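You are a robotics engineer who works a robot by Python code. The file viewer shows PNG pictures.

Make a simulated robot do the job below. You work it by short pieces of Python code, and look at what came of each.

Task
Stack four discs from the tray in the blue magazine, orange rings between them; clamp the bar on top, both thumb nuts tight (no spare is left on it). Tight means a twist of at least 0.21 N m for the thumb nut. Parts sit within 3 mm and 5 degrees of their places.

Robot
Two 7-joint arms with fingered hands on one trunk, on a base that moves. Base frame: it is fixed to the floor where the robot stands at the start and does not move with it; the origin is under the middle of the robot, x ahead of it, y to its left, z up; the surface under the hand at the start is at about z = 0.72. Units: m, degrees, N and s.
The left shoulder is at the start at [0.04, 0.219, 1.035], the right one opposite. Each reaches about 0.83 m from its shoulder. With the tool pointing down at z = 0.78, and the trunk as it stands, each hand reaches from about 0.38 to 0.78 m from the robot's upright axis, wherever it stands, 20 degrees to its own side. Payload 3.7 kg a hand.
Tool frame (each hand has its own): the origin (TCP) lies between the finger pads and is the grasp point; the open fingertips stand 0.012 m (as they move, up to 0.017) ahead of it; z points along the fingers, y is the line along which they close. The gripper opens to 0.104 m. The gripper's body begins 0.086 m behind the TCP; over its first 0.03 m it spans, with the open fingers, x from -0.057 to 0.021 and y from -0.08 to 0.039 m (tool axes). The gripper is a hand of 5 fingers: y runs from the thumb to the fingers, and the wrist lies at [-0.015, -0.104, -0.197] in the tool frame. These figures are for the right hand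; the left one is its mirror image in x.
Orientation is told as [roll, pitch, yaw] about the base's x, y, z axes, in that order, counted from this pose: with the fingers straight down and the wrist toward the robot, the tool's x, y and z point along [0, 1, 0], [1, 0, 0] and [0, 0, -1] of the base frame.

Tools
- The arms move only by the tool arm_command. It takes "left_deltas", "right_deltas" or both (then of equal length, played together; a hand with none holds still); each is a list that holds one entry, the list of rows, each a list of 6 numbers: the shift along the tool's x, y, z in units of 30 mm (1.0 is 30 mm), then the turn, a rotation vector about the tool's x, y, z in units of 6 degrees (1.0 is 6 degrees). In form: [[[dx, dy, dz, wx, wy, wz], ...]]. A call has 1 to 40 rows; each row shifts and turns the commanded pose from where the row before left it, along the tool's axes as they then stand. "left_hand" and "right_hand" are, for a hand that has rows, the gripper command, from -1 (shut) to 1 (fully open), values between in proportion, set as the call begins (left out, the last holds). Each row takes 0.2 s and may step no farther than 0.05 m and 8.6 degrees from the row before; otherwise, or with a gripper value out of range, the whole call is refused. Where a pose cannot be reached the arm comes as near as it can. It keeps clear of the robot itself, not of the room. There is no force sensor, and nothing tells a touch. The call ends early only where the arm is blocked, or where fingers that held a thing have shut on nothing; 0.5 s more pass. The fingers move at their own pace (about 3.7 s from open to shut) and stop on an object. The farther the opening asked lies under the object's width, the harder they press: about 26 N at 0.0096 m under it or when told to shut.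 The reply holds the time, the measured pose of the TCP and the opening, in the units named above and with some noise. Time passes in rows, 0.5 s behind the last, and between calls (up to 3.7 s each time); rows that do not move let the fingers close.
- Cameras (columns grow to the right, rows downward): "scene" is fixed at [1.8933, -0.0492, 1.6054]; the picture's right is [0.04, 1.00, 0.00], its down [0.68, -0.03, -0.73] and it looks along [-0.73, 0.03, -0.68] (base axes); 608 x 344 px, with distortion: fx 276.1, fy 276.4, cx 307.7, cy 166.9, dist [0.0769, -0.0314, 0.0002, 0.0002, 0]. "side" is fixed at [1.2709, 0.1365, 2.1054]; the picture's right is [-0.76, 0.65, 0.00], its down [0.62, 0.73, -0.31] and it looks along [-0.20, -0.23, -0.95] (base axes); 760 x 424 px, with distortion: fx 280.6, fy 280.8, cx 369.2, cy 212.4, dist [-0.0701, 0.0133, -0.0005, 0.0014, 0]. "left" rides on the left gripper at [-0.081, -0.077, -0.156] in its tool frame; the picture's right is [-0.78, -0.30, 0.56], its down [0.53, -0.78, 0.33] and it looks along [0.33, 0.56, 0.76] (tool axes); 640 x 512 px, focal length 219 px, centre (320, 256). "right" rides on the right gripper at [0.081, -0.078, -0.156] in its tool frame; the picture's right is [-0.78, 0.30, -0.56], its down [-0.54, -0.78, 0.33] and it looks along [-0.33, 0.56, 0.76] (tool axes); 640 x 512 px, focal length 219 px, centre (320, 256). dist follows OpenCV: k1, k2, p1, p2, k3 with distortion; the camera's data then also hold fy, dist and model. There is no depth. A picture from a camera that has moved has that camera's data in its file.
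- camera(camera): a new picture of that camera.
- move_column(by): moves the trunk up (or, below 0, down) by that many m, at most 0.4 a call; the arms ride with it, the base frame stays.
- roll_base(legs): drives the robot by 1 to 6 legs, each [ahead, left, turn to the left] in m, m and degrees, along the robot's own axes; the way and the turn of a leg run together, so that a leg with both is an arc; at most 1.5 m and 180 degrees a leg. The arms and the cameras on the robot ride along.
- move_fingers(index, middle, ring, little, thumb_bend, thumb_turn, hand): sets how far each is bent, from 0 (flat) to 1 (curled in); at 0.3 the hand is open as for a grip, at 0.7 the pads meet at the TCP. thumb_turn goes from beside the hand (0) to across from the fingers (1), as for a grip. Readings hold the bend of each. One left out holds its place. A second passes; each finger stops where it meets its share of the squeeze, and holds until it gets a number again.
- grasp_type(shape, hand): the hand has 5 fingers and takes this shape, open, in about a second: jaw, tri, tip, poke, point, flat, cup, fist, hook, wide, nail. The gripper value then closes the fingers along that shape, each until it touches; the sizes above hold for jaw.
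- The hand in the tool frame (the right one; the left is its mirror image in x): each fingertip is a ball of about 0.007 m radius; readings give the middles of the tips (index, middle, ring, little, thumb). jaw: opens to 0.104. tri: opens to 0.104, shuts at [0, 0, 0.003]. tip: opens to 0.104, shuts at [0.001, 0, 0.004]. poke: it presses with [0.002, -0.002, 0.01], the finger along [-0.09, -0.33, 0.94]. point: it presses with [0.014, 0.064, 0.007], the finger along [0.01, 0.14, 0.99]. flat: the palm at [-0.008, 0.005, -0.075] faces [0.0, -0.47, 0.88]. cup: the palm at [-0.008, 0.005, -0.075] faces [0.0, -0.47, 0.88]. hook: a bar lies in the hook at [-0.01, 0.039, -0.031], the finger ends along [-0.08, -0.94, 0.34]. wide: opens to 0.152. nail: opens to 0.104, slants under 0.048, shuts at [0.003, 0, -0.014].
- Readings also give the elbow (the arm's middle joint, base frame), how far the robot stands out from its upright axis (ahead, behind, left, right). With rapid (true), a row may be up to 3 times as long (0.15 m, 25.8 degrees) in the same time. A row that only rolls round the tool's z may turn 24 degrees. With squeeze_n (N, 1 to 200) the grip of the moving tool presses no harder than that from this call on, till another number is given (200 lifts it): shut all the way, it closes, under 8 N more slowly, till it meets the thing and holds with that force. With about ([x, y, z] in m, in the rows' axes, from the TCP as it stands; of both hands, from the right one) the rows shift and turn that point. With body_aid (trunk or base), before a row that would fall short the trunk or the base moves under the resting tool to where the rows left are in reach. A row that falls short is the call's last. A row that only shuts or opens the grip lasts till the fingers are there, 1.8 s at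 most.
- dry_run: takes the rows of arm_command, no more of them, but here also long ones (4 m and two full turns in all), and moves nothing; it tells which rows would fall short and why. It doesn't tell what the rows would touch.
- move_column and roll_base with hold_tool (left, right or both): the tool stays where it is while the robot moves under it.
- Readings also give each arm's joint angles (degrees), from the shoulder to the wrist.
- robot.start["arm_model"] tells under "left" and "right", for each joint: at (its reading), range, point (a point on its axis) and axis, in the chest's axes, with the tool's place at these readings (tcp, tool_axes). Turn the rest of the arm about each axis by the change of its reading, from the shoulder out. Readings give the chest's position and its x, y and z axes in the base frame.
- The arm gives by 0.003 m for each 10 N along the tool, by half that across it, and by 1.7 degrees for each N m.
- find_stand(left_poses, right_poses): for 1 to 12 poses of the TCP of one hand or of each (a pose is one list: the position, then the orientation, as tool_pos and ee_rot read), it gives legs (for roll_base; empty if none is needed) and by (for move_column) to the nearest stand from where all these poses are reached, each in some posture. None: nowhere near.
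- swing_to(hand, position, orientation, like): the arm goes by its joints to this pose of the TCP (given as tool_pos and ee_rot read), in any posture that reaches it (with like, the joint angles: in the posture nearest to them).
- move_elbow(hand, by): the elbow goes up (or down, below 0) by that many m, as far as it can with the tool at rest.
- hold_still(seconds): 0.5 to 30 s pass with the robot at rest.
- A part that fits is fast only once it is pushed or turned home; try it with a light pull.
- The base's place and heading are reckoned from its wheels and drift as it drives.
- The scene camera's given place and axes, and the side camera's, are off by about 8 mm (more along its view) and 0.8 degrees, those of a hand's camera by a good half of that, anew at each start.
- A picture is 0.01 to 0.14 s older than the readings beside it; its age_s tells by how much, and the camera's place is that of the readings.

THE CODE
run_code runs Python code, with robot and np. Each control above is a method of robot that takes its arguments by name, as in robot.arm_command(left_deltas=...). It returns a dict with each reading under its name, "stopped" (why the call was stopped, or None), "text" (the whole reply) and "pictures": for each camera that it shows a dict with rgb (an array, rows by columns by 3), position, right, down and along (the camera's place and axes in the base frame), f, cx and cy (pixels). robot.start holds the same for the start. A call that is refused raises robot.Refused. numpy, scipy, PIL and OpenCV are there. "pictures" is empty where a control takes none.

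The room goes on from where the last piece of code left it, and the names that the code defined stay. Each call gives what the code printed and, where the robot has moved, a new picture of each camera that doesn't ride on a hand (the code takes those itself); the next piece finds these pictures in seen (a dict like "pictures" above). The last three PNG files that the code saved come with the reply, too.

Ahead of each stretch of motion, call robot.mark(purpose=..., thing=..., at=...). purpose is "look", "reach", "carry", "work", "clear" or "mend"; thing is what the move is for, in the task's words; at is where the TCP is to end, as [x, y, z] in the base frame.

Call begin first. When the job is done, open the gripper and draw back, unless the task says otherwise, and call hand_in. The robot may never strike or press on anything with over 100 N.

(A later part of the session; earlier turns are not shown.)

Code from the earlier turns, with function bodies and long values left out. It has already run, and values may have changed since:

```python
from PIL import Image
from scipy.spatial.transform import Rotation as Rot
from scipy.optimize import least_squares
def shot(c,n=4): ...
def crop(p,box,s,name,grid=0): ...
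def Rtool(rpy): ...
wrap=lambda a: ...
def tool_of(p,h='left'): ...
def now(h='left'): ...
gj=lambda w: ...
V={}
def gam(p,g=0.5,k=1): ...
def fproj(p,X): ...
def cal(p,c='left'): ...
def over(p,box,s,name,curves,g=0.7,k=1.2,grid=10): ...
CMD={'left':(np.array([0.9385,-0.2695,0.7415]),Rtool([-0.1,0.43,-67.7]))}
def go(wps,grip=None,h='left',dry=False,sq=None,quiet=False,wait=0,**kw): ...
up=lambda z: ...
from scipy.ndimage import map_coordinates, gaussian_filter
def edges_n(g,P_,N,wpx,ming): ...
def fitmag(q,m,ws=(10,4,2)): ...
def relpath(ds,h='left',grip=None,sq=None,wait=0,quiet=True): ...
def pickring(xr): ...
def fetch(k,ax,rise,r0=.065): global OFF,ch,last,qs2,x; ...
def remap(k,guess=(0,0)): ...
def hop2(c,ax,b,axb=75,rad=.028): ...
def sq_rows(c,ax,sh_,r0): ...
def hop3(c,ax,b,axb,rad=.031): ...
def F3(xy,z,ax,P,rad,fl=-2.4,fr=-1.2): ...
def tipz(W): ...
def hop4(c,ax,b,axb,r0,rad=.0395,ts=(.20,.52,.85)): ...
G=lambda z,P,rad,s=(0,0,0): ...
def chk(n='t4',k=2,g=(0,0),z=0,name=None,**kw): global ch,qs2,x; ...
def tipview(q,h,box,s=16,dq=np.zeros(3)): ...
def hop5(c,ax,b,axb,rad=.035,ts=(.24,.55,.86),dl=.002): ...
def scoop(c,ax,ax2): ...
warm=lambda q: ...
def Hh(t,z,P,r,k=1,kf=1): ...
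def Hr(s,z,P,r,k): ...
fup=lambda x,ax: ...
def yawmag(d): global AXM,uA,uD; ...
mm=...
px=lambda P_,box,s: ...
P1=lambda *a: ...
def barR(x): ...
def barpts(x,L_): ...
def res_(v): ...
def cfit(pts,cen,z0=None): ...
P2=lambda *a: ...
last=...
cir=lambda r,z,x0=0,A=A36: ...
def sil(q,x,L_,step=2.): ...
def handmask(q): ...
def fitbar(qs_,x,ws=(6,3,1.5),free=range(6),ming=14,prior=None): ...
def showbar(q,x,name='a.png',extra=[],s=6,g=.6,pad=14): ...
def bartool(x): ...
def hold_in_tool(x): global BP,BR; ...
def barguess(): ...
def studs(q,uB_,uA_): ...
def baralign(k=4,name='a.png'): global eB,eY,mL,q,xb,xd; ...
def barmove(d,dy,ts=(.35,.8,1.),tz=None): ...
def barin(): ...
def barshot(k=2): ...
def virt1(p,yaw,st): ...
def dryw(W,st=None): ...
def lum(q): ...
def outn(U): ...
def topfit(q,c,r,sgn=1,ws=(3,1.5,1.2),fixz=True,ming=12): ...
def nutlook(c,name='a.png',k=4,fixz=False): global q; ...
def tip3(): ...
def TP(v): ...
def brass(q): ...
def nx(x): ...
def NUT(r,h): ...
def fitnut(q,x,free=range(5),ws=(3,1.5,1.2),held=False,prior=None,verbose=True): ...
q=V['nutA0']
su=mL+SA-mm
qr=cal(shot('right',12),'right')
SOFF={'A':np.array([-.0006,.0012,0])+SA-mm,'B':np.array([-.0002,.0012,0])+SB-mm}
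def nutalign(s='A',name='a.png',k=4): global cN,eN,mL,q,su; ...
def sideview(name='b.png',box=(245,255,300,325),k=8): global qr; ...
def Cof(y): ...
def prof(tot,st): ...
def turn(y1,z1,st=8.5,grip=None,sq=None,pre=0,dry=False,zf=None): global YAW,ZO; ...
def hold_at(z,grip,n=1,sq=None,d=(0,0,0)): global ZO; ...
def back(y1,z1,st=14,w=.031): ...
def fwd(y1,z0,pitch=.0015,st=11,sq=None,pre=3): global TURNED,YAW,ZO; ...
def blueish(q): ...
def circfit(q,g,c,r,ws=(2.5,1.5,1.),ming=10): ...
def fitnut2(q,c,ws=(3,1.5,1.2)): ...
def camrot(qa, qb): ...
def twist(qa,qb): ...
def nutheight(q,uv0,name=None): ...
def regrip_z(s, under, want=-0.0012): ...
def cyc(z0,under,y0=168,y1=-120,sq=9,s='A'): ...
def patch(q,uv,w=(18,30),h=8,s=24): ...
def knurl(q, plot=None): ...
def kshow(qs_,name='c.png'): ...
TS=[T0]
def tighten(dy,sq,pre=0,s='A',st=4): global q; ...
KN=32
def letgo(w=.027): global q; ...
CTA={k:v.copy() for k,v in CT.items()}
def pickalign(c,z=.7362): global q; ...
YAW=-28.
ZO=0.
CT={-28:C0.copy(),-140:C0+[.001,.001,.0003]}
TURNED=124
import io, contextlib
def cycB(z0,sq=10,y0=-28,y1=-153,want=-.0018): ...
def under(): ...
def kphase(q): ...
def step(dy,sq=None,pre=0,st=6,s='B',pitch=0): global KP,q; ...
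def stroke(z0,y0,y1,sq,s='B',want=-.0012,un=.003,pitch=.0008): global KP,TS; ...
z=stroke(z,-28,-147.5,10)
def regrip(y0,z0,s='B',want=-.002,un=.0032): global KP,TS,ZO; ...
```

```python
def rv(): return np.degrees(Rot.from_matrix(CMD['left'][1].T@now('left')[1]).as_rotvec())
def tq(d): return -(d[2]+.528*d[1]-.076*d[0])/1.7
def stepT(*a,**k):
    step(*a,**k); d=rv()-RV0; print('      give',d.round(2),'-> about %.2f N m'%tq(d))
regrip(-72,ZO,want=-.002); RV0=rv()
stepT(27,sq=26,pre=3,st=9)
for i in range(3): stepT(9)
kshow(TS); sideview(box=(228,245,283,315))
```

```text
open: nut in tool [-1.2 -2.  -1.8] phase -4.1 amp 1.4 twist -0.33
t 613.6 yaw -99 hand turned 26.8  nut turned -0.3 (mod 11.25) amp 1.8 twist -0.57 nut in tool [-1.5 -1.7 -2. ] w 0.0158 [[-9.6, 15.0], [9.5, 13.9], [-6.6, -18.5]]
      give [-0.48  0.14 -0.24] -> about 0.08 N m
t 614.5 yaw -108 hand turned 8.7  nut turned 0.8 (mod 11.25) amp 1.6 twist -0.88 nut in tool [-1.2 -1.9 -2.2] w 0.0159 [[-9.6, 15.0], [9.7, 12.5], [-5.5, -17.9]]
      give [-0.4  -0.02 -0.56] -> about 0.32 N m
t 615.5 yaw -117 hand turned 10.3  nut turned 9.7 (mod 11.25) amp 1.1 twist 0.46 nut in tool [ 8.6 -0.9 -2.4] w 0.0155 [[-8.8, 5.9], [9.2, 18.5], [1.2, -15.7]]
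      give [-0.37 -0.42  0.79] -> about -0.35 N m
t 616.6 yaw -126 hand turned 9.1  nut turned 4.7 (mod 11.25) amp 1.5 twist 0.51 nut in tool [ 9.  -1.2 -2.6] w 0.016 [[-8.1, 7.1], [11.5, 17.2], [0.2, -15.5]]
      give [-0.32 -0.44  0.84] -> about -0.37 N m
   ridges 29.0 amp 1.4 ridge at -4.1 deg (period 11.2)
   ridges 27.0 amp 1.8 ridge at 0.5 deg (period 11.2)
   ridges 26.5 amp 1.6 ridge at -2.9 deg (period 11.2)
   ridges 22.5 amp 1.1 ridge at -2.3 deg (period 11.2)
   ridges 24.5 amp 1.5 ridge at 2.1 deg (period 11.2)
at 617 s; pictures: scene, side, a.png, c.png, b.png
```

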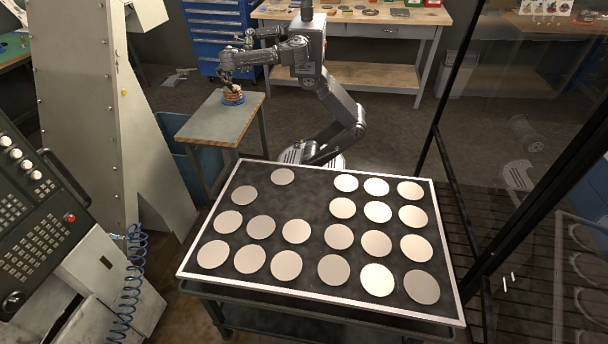

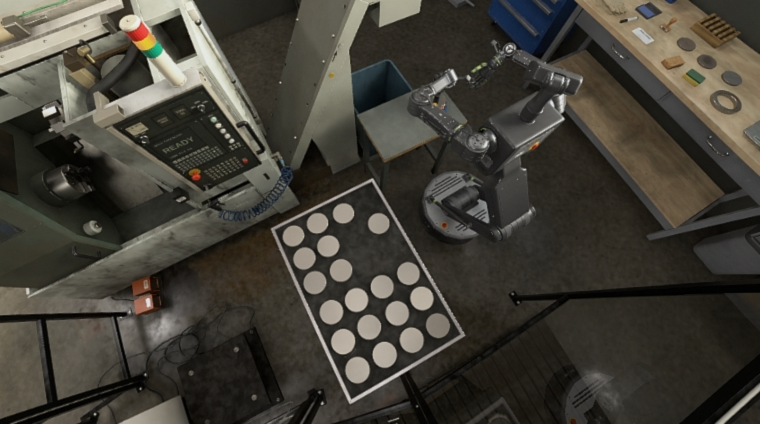

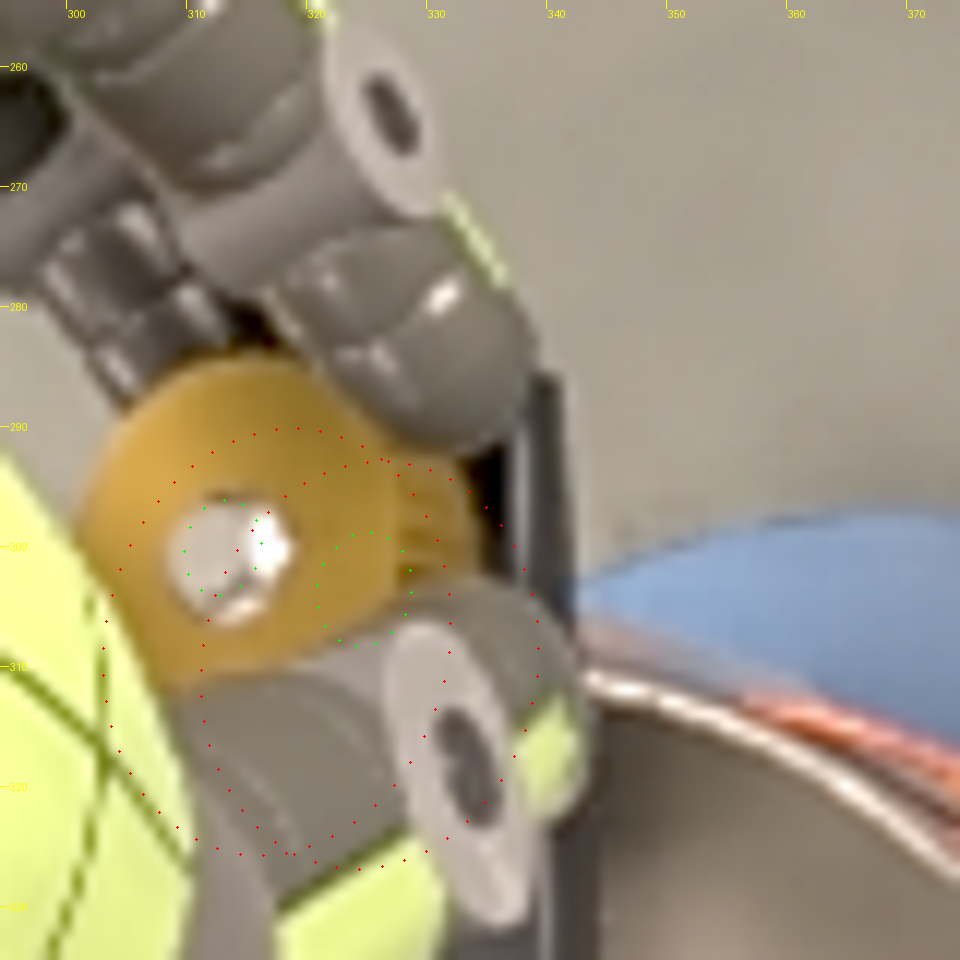

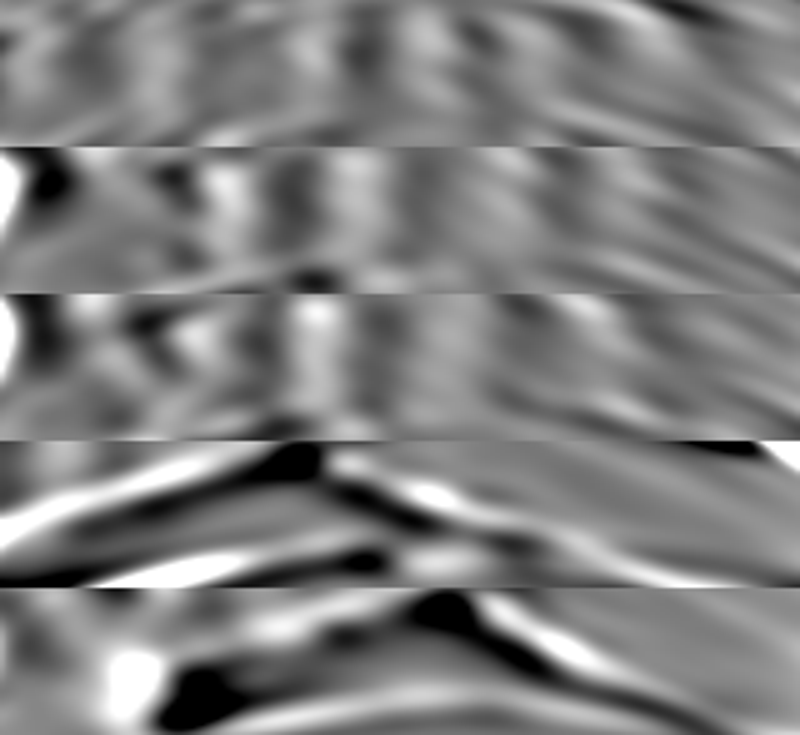

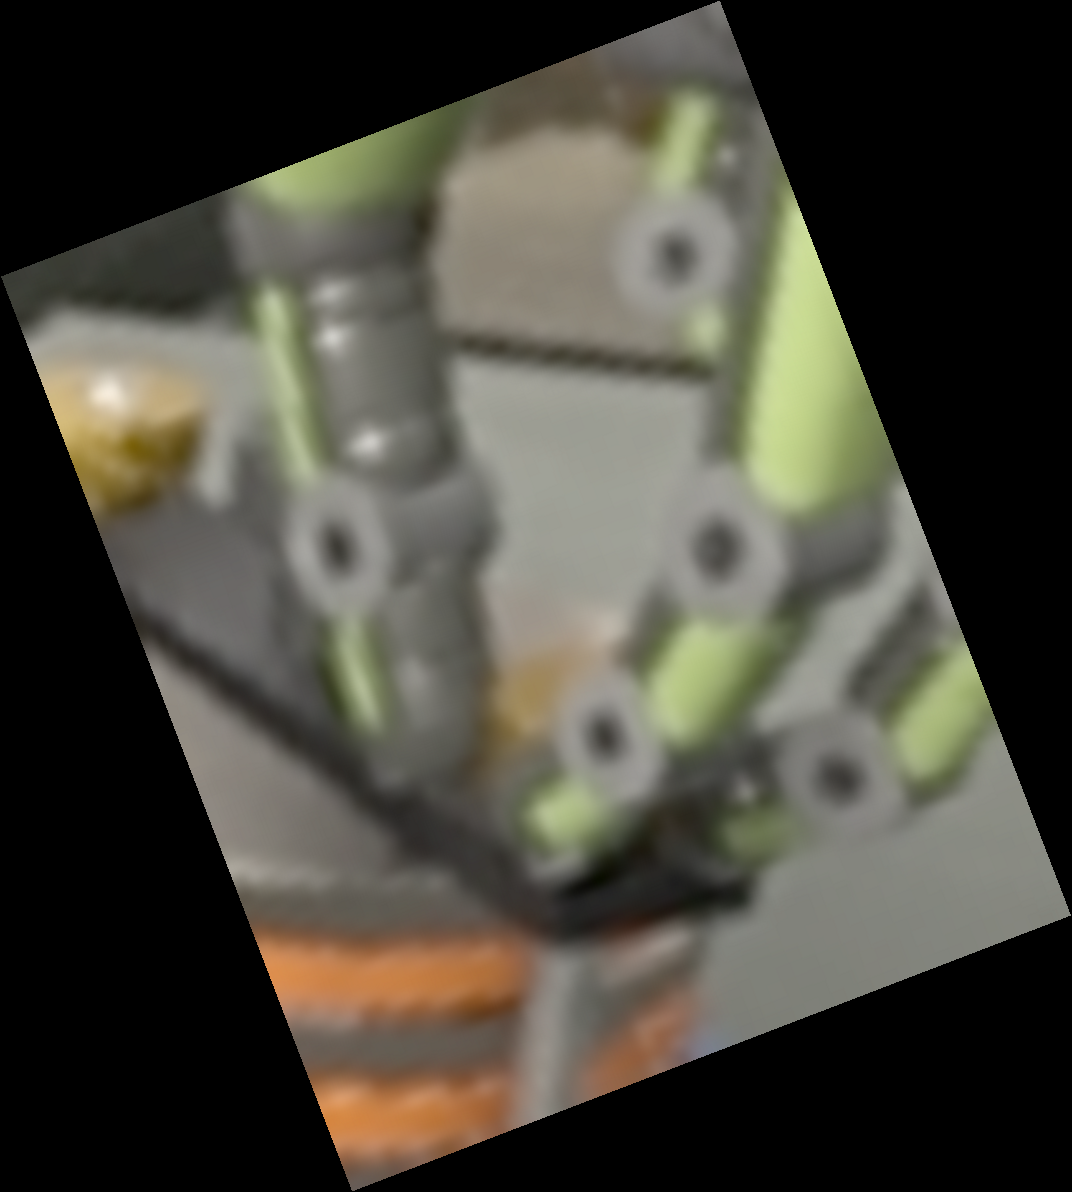

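```python
letgo(.031); nutalign('B',k=8); p_,R_=now('left'); print('nut in tool',(R_.T@(su-up(.0032)-p_)*1e3).round(1),'phase',kphase(q),'yaw',np.degrees(np.arctan2(*R_[[1,0],1])), rv())
sideview(box=(228,245,283,315)); fitmag(qr,mm,ws=(6,3,2))
```

```text
!! left joints allow a turn about the tool's z of [20.0, -100.0]
  rows 1 err mm [ 1.2 -0.5  3.2] deg(tool) [ 0.18  0.27 -0.08] w 0.0301
   spring back by readings (tool axes): deg [ 0.27  0.6  -0.59] mm [ 9.8 -1.   0.6]
   camera turned (tool axes, deg; +z clockwise) [ 0.24  0.73 -0.7 ] 37 0.17
   ridges 24.5 amp 1.5 ridge at 2.3 deg (period 11.2)
   ridges 31.5 amp 2.8 ridge at -5.0 deg (period 11.2)
[[-0.008, 0.0222, 0.0037], [0.009, 0.0228, 0.0044], [-0.0005, -0.0239, 0.0034]]
   mag [ 0.2768 -0.465   0.7357] 66 0.15
   nut top in tool [-1.2  0.7 -2. ] (12, np.float64(0.27)) px [[324.9 292.8]]  nut top - stud top [-2.  -1.3 -3.4]
nut in tool [-0.3 -1.4 -2.2] phase (np.float64(-4.983927052439859), np.float64(2.822213691817769)) yaw -125.9188763929408 [ 0.184   0.2704 -0.0807]
   mag [ 0.2764 -0.4666  0.7375] 82 0.13
at 618 s; pictures: scene, side, c.png, a.png, b.png
```

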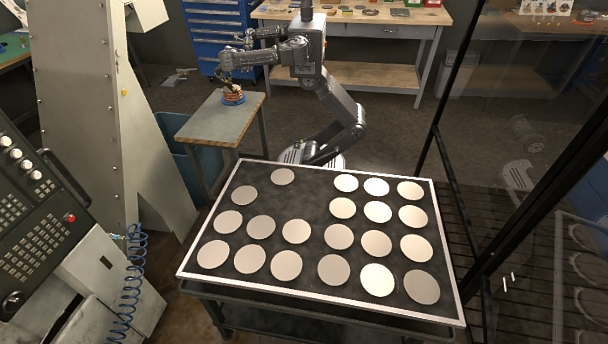

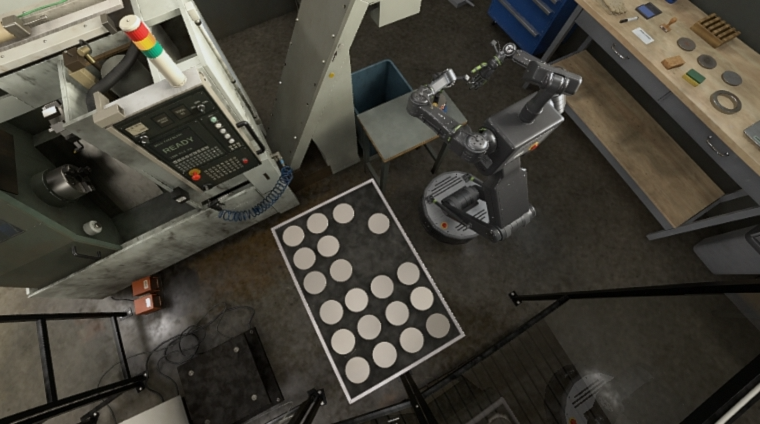

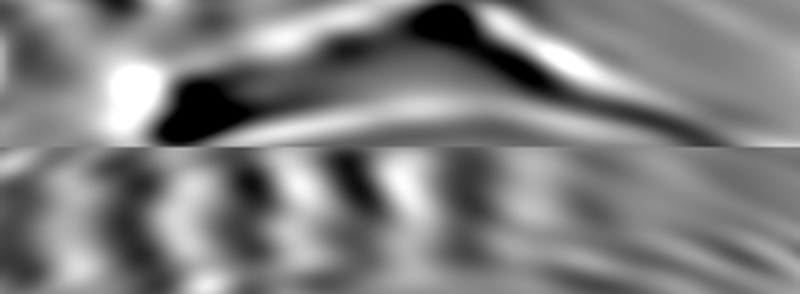

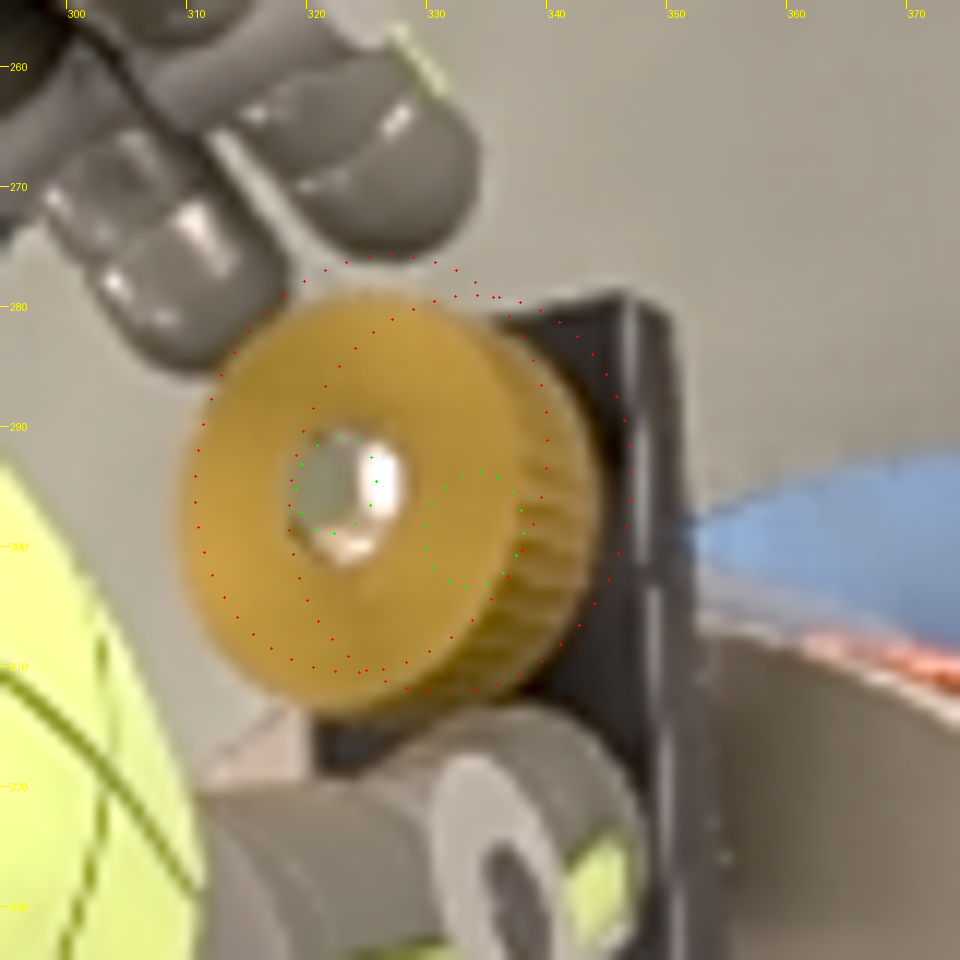

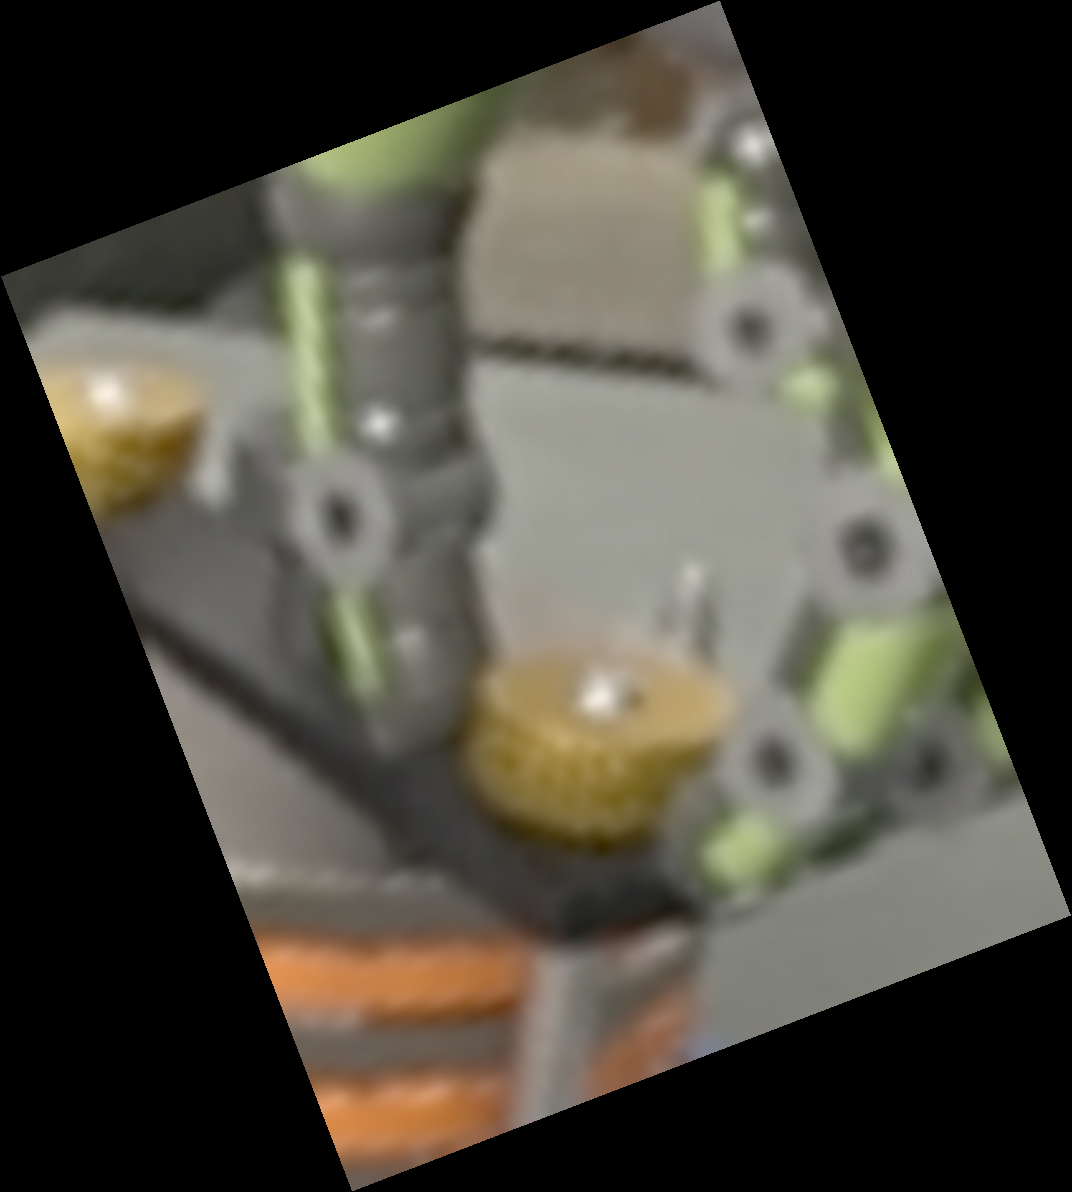

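```python
V['B_open126']=q; V['B_open126R']=qr
NTv=np.array([-.0028,-.001,0])
regrip(-80,ZO,want=-.002); RV0=rv()
stepT(73,sq=21,pre=3,st=11)
kshow([V['B_1624'],q]); sideview(box=(228,245,283,315))
```

```text
open: nut in tool [-3.2 -1.8 -2.5] phase 2.9 amp 1.3 twist -0.26
t 623.5 yaw -153 hand turned 72.5  nut turned 6.4 (mod 11.25) amp 4.8 twist -0.76 nut in tool [-9.7 -5.2  0.4] w 0.008 [[-7.6, 13.4], [7.5, 10.0], [7.2, 1.4]]
      give [-0.34  0.37 -0.5 ] -> about 0.17 N m
   ridges 33.0 amp 3.9 ridge at 1.0 deg (period 11.2)
   ridges 24.5 amp 4.8 ridge at 1.5 deg (period 11.2)
at 624 s; pictures: scene, side, a.png, c.png, b.png
```

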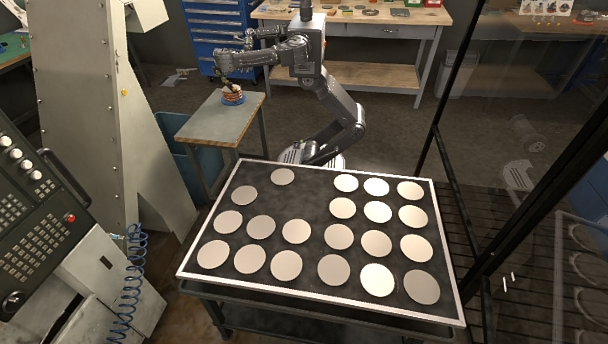

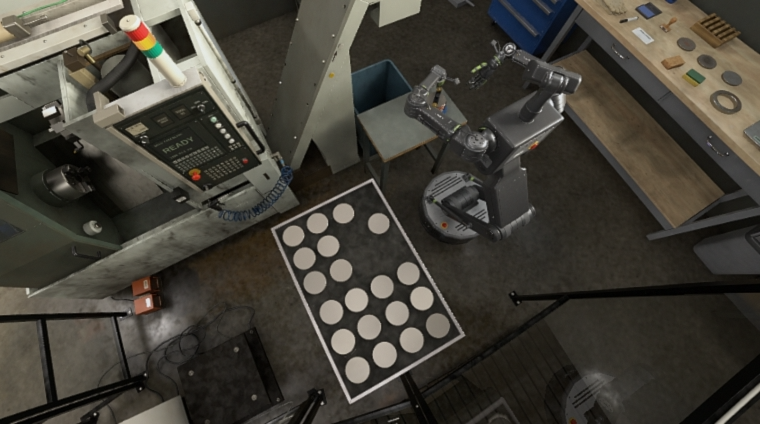

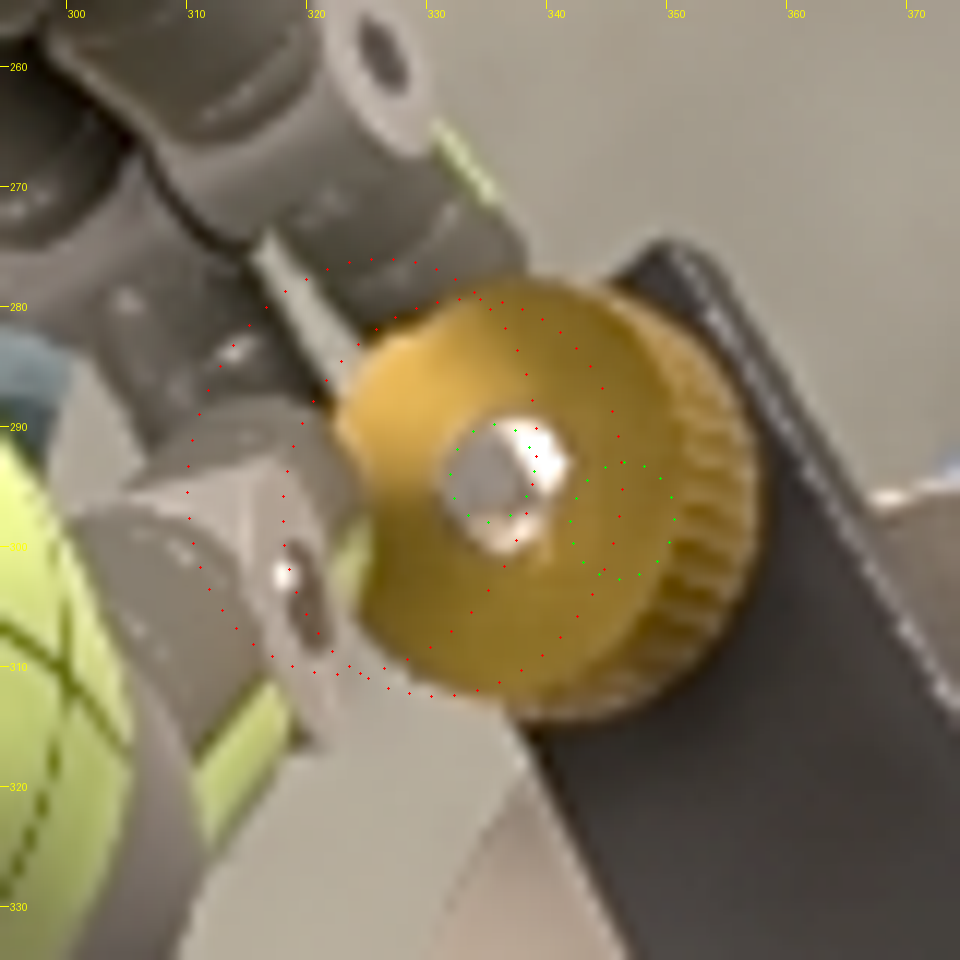

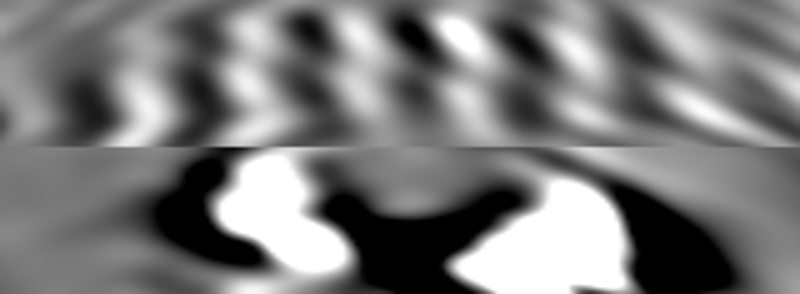

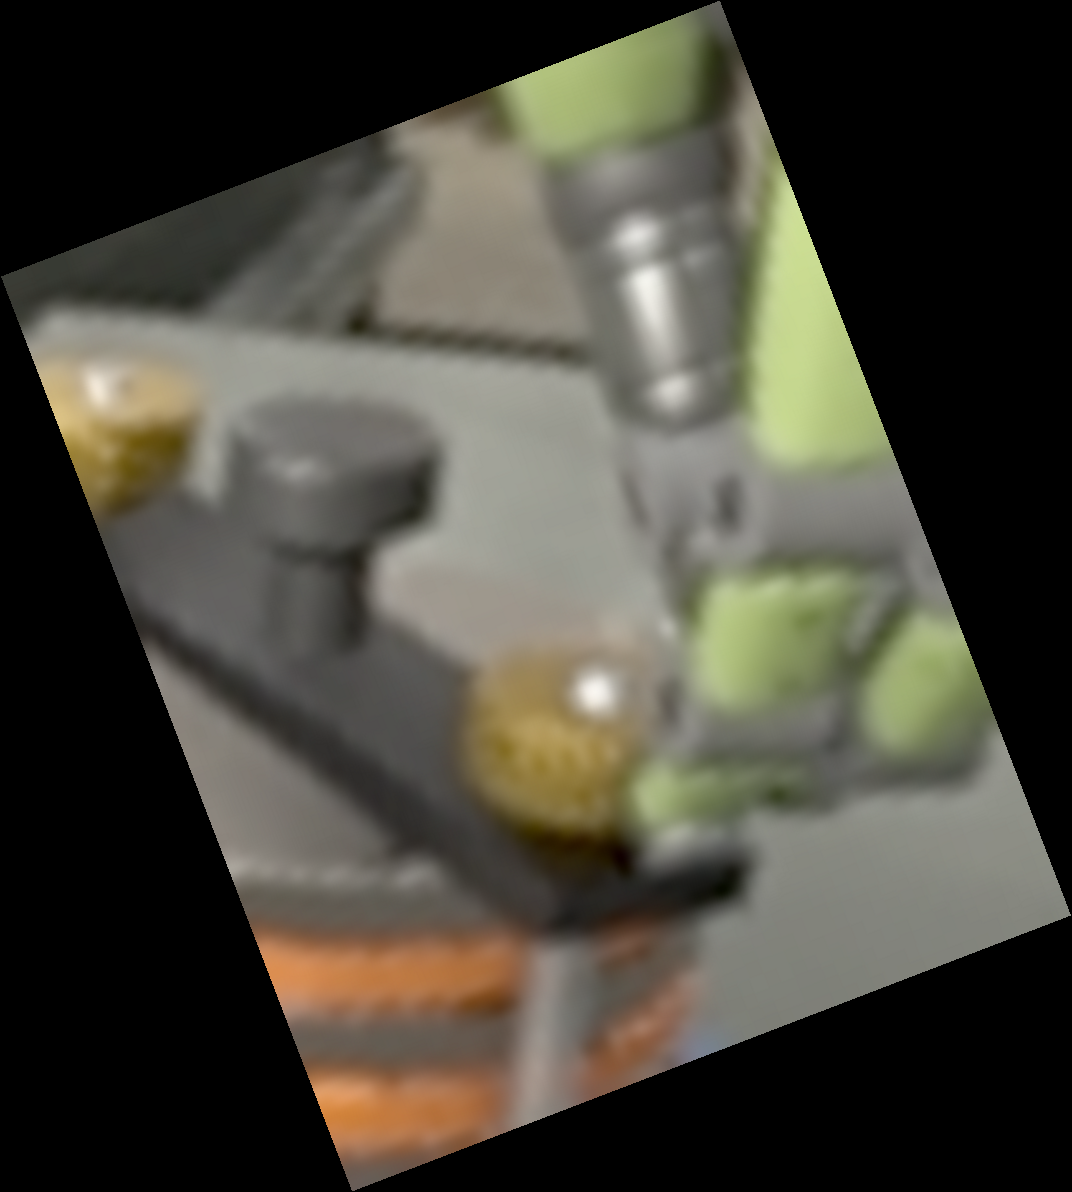

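```python
V['B_slipoff']=q
def knurl2(q,s='B',A=np.arange(-185,-70,.5)):
    with contextlib.redirect_stdout(io.StringIO()): m_=fitmag(q,mm,ws=(6,3,2))
    p_,R_=tool_of(q,'left'); c=m_+SOFF[s]-up(.0032); z=c[2]; g=lum(q)
    a=np.radians(np.arange(-150,-45,2.)); L_=np.c_[np.sin(a),np.cos(a),0*a]@R_.T*.0136; L_[:,2]=0
    for w in (3,2,1.5):
        U=fproj(q,c+L_+up(-.0115)); t=np.gradient(U,axis=0); N=np.c_[t[:,1],-t[:,0]]; N/=np.linalg.norm(N,axis=1)[:,None]; N*=np.sign(N[:,:1].mean()); e=edges_n(g,U,N,w,15); k=e[:,0].astype(int)
        c[:2]=least_squares(lambda v:((fproj(q,np.r_[v,z]+L_[k]+up(-.0115))-e[:,1:3])*e[:,3:5]).sum(1),c[:2],x_scale=.001,loss='cauchy',f_scale=.3).x
    return c
def kworld(qs_,s='B',W=np.arange(-10,171,.5),name='c.png'):
    ims=[]
    for z_ in qs_:
        c=knurl2(z_,s); a=np.radians(W); L_=np.c_[np.cos(a),np.sin(a),0*a]*.0134; g0=z_['rgb'].astype(float)@[.3,.59,.11]
        I=np.array([map_coordinates(g0,fproj(z_,c+L_+up(-h))[:,::-1].T,order=3) for h in np.arange(.001,.0111,.00025)])
        v=z_['position']-c; vis=abs(wrap(W-np.degrees(np.arctan2(v[1],v[0]))))<55; I=np.clip(128+(I-gaussian_filter(I,(0,12)))*10,0,255)*vis; ims.append(I)
        pr=I[8:34].mean(0); pk=[W[i] for i in range(2,len(W)-2) if vis[i-2] and vis[i+2] and pr[i]>pr[i-1] and pr[i]>=pr[i+1] and pr[i]>135]; print(np.array(pk))
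    im=Image.fromarray(np.vstack(ims).astype(np.uint8)); im.resize((im.width*4,im.height*3),Image.BICUBIC).save(name)
kworld([V['B_1374'],V['B_1499'],V['B_1624'],V['B_open126'],TS[0],q])
```

```text
[ 44.5  65.5  76.   88.   98.  109.  121. ]
[ 30.   51.5  66.5  78.   88.5  99.  110.5 120. ]
[ 35.5  51.5  63.5  74.   84.5  95.5 106.  117. ]
[ 62.   73.   84.   94.5 105.5 116.5 128.  141.5]
[ 99.5 111.5 122.5 134.  147.  161. ]
[ 18.5  27.5  41.   54.   64.5  75.5  86.   96.  107.5 119.5]
at 624 s; pictures: c.png
```

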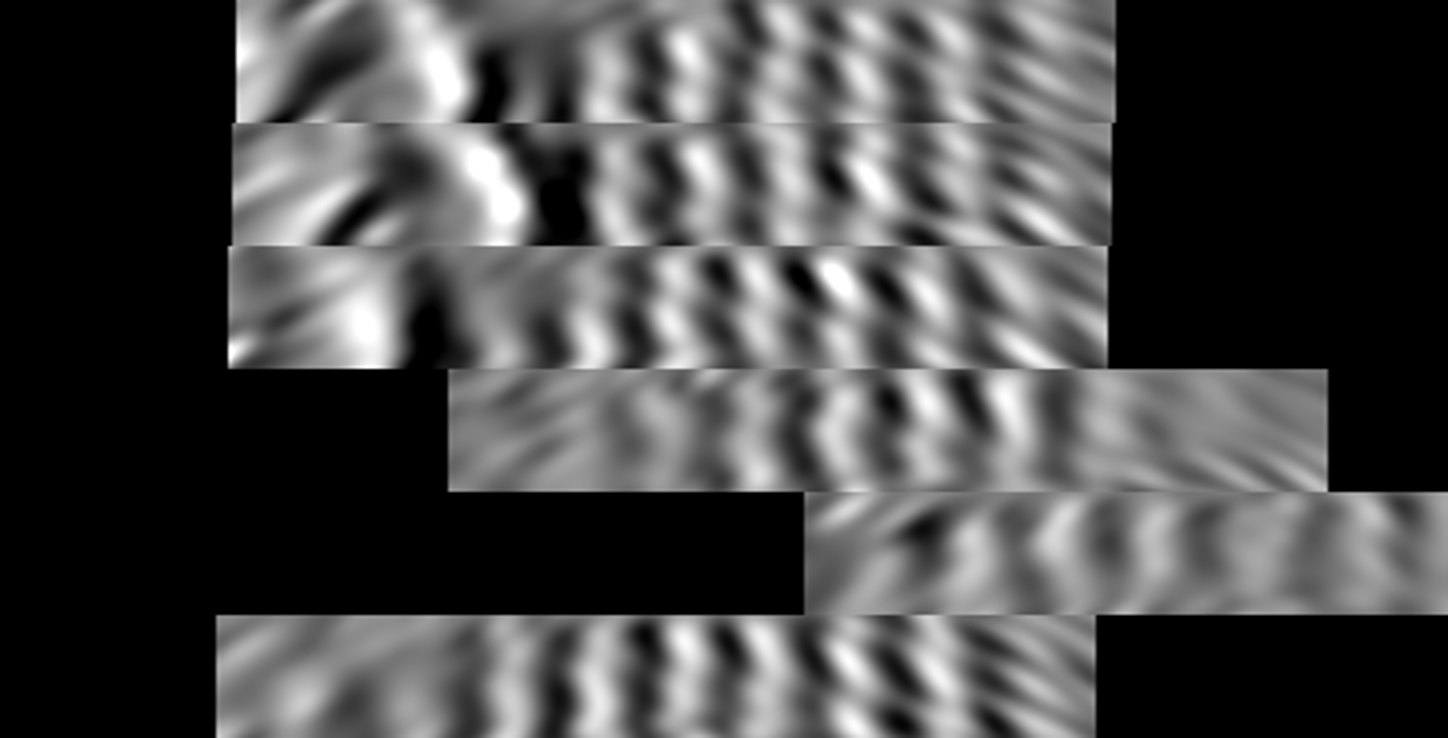

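```python
CTB={k:v.copy() for k,v in CT.items()}; ZB=ZO
NTv=np.array([-.001,-.001,0])
p0,R_=CMD['left']; ex,ey=R_[:,0],R_[:,1]; d=.017*ex+.003*ey
robot.mark(purpose="clear",thing="thumb nut",at=(p0+d+up(.03)).tolist())
relpath([d*.9+up(.001),d+up(.004),d+up(.014),d+up(.028)],grip=gj(.034))
q=cal(shot('left',8)); V['B_after']=q; kworld([V['B_1624'],V['B_slipoff'],q])
CT={k:v.copy() for k,v in CTA.items()}; YAW=-70.; ZO=.024; t=Cof(YAW)-Rtool([0,0,YAW])@NTv
robot.mark(purpose="reach",thing="thumb nut",at=(t+up(.002)).tolist())
go([np.r_[CMD['left'][0][:2],.868,-150],np.r_[t[:2],.868,-75],np.r_[t+up(ZO),YAW]],rad=.015,quiet=True)
q=cal(shot('left',8)); mL=fitmag(q,mm,ws=(6,3,2)); su=mL+SOFF['A']; p_,R_=now('left'); v=R_.T@(su-up(.0032)-p_); print((v*1e3).round(1))
over(q,(295,255,375,335),12,'a.png',[(su-up(.0032)+NUT(.0136,.0115),'red'),(su+cir(.0031,0)[::4],'lime')]); sideview(box=(235,245,300,320))
```

```text
!! left joints allow a turn about the tool's z of [0.0, -130.0]
  rows 4 err mm [ 0.1 -0.9  3.3] deg(tool) [ 0.19  0.16 -0.28] w 0.0346
[ 35.5  51.5  63.5  74.   84.5  95.5 106.  117. ]
[ 18.5  27.5  41.   54.   64.5  75.5  86.   96.  107.5 119.5]
[ 30.5  42.5  54.5  65.   75.5  86.   97.  107.5 118.5]
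  !! left joints allow a turn about the tool's z of [80.0, -260.0]
  rows 14 err mm [-0.4  1.4  0.7] deg(tool) [-0.03 -0.04 -0.28] w 0.0346
   mag [ 0.275  -0.4656  0.7357] 67 0.14
[-2.3  0.1 23.2]
at 628 s; pictures: scene, side, c.png, a.png, b.png
```

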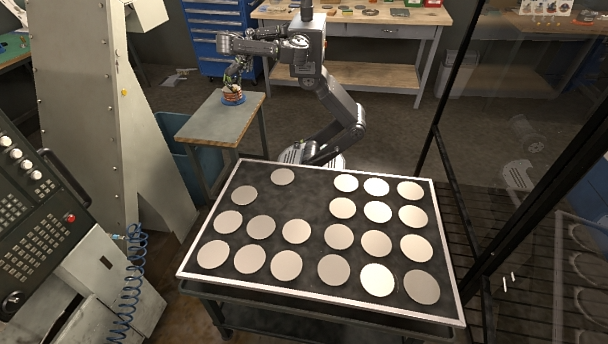

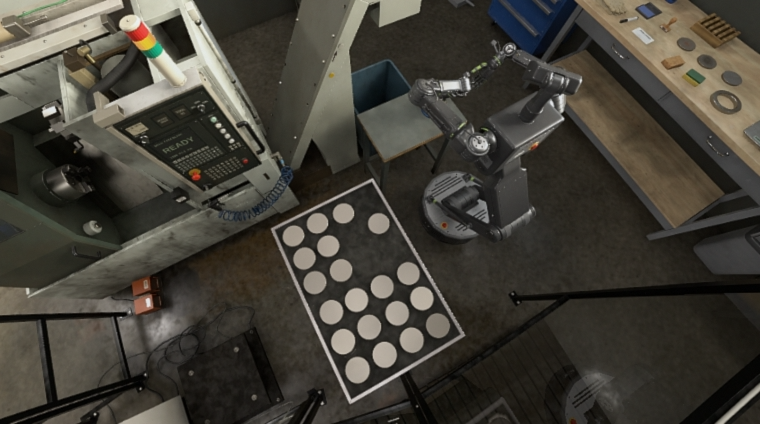

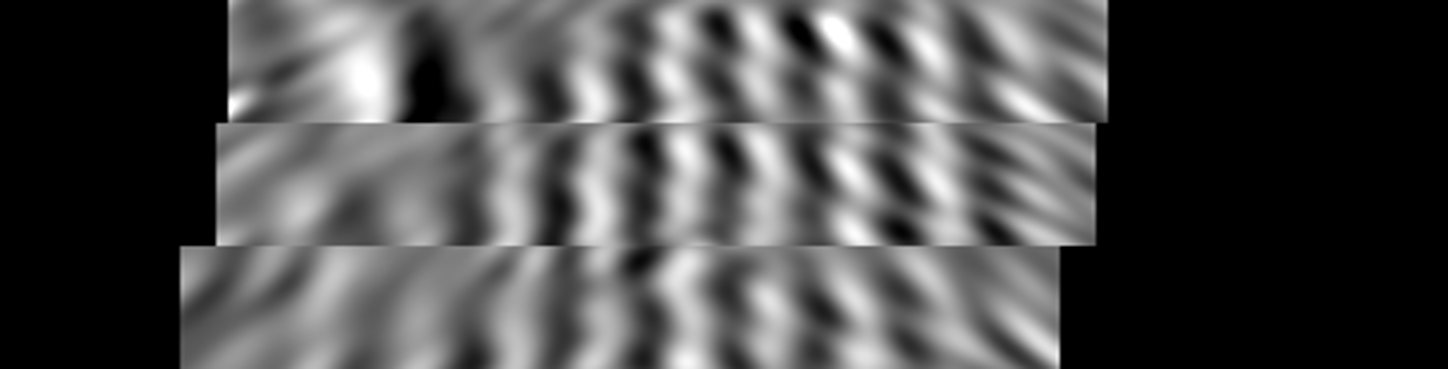

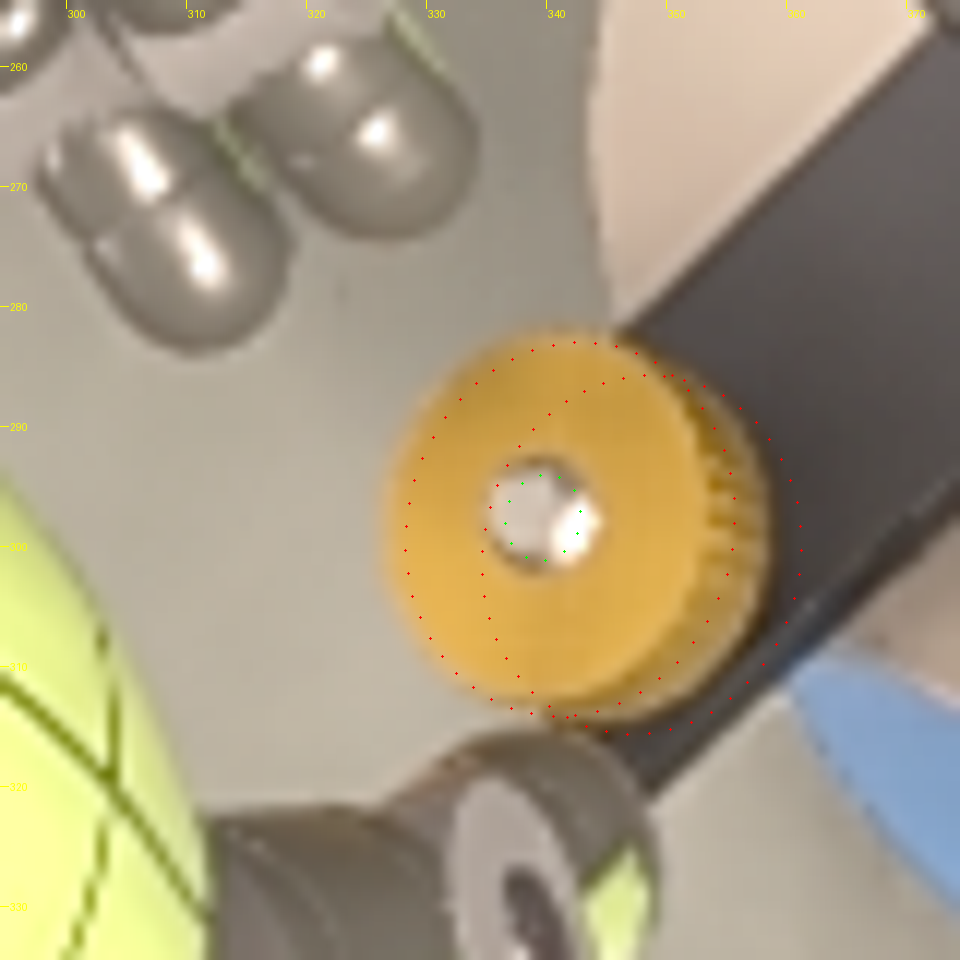

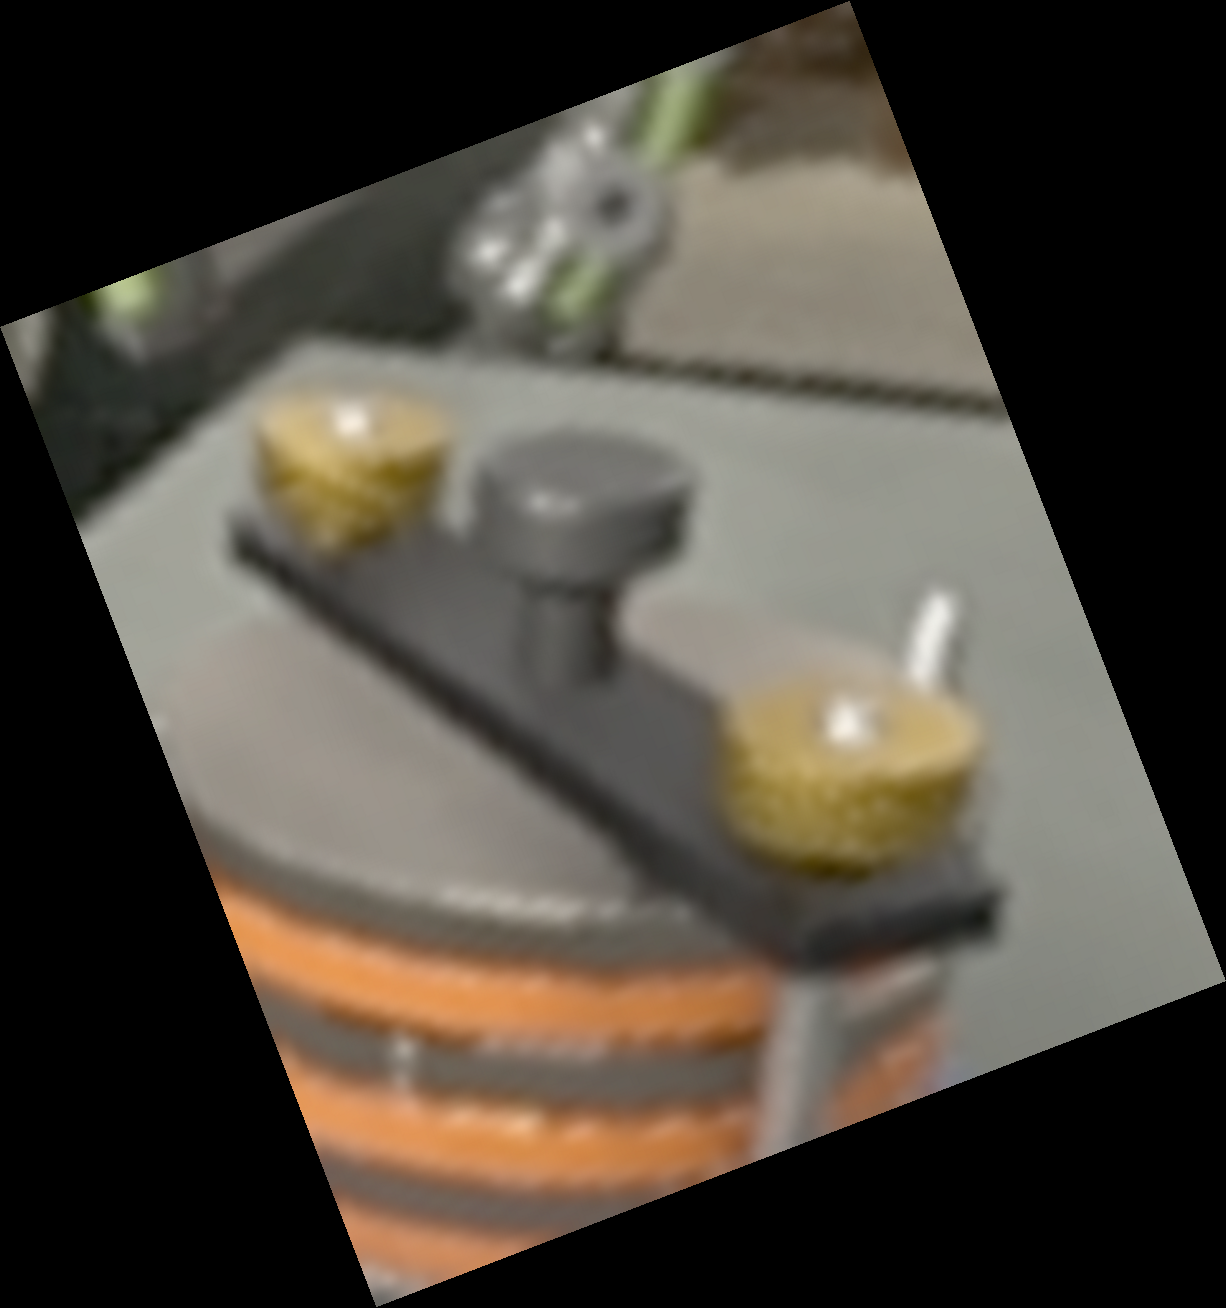

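```python
V['A_hoverR']=qr; V['A_hover']=q
def shiftof(qa,qb,box):
    a=np.log(lum(qa)+10).astype(np.float32); b=np.log(lum(qb)+10).astype(np.float32); x0,y0,x1,y1=box; yy,xx=np.mgrid[y0:y1,x0:x1]
    s_=least_squares(lambda v:(map_coordinates(b,[yy+v[1],xx+v[0]],order=3)*v[2]+v[3]-a[y0:y1,x0:x1]).ravel(),[0.01,0.01,1,0],loss='cauchy',f_scale=.05,diff_step=None,jac='3-point',x_scale=[1,1,.1,.1]); return s_.x[:2].round(2)
def shiftof(qa,qb,box):
    a=np.log(lum(qa)+10); b=np.log(lum(qb)+10); x0,y0,x1,y1=box; yy,xx=np.mgrid[y0:y1,x0:x1]; b=b[y0-8:y1+8,x0-8:x1+8]
    return least_squares(lambda v:(map_coordinates(b,[yy-y0+8+v[1],xx-x0+8+v[0]],order=3)*v[2]+v[3]-a[y0:y1,x0:x1]).ravel(),[0.01,0.01,1,0],loss='cauchy',f_scale=.05).x[:2].round(2)
BX={'plate L':(246,214,285,234),'plate R':(305,235,328,268),'stud low':(262,226,280,250),'bar end':(244,250,268,258),'knob':(256,284,272,296),'bar far':(284,293,294,304),'tablecorner':(274,306,292,316)}
for k in ('barR','AseatR','B_open126R'):
    print(k,{n:shiftof(V[k],qr,b).tolist() for n,b in BX.items()})
ims=[crop(gam(V[k],.55),(238,222,302,312),7,'b.png',0) for k in ('barR','AseatR','B_open126R','A_hoverR')]
Image.fromarray(np.hstack([np.array(i) for i in ims])).save('b.png')
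```

```text
barR {'plate L': [0.21, 0.09], 'plate R': [0.14, 0.04], 'stud low': [0.36, 0.02], 'bar end': [0.04, 0.11], 'knob': [-0.26, 0.04], 'bar far': [-0.86, -0.24], 'tablecorner': [0.14, -0.12]}
AseatR {'plate L': [0.21, 0.07], 'plate R': [0.11, 0.04], 'stud low': [0.32, 0.07], 'bar end': [0.08, 0.12], 'knob': [0.3, 0.21], 'bar far': [-0.12, 0.06], 'tablecorner': [0.11, -0.13]}
B_open126R {'plate L': [0.15, 0.06], 'plate R': [0.1, 0.15], 'stud low': [0.26, 0.05], 'bar end': [0.14, 0.11], 'knob': [3.29, -1.73], 'bar far': [0.04, -0.02], 'tablecorner': [-0.0, -0.04]}
at 628 s; pictures: b.png
```

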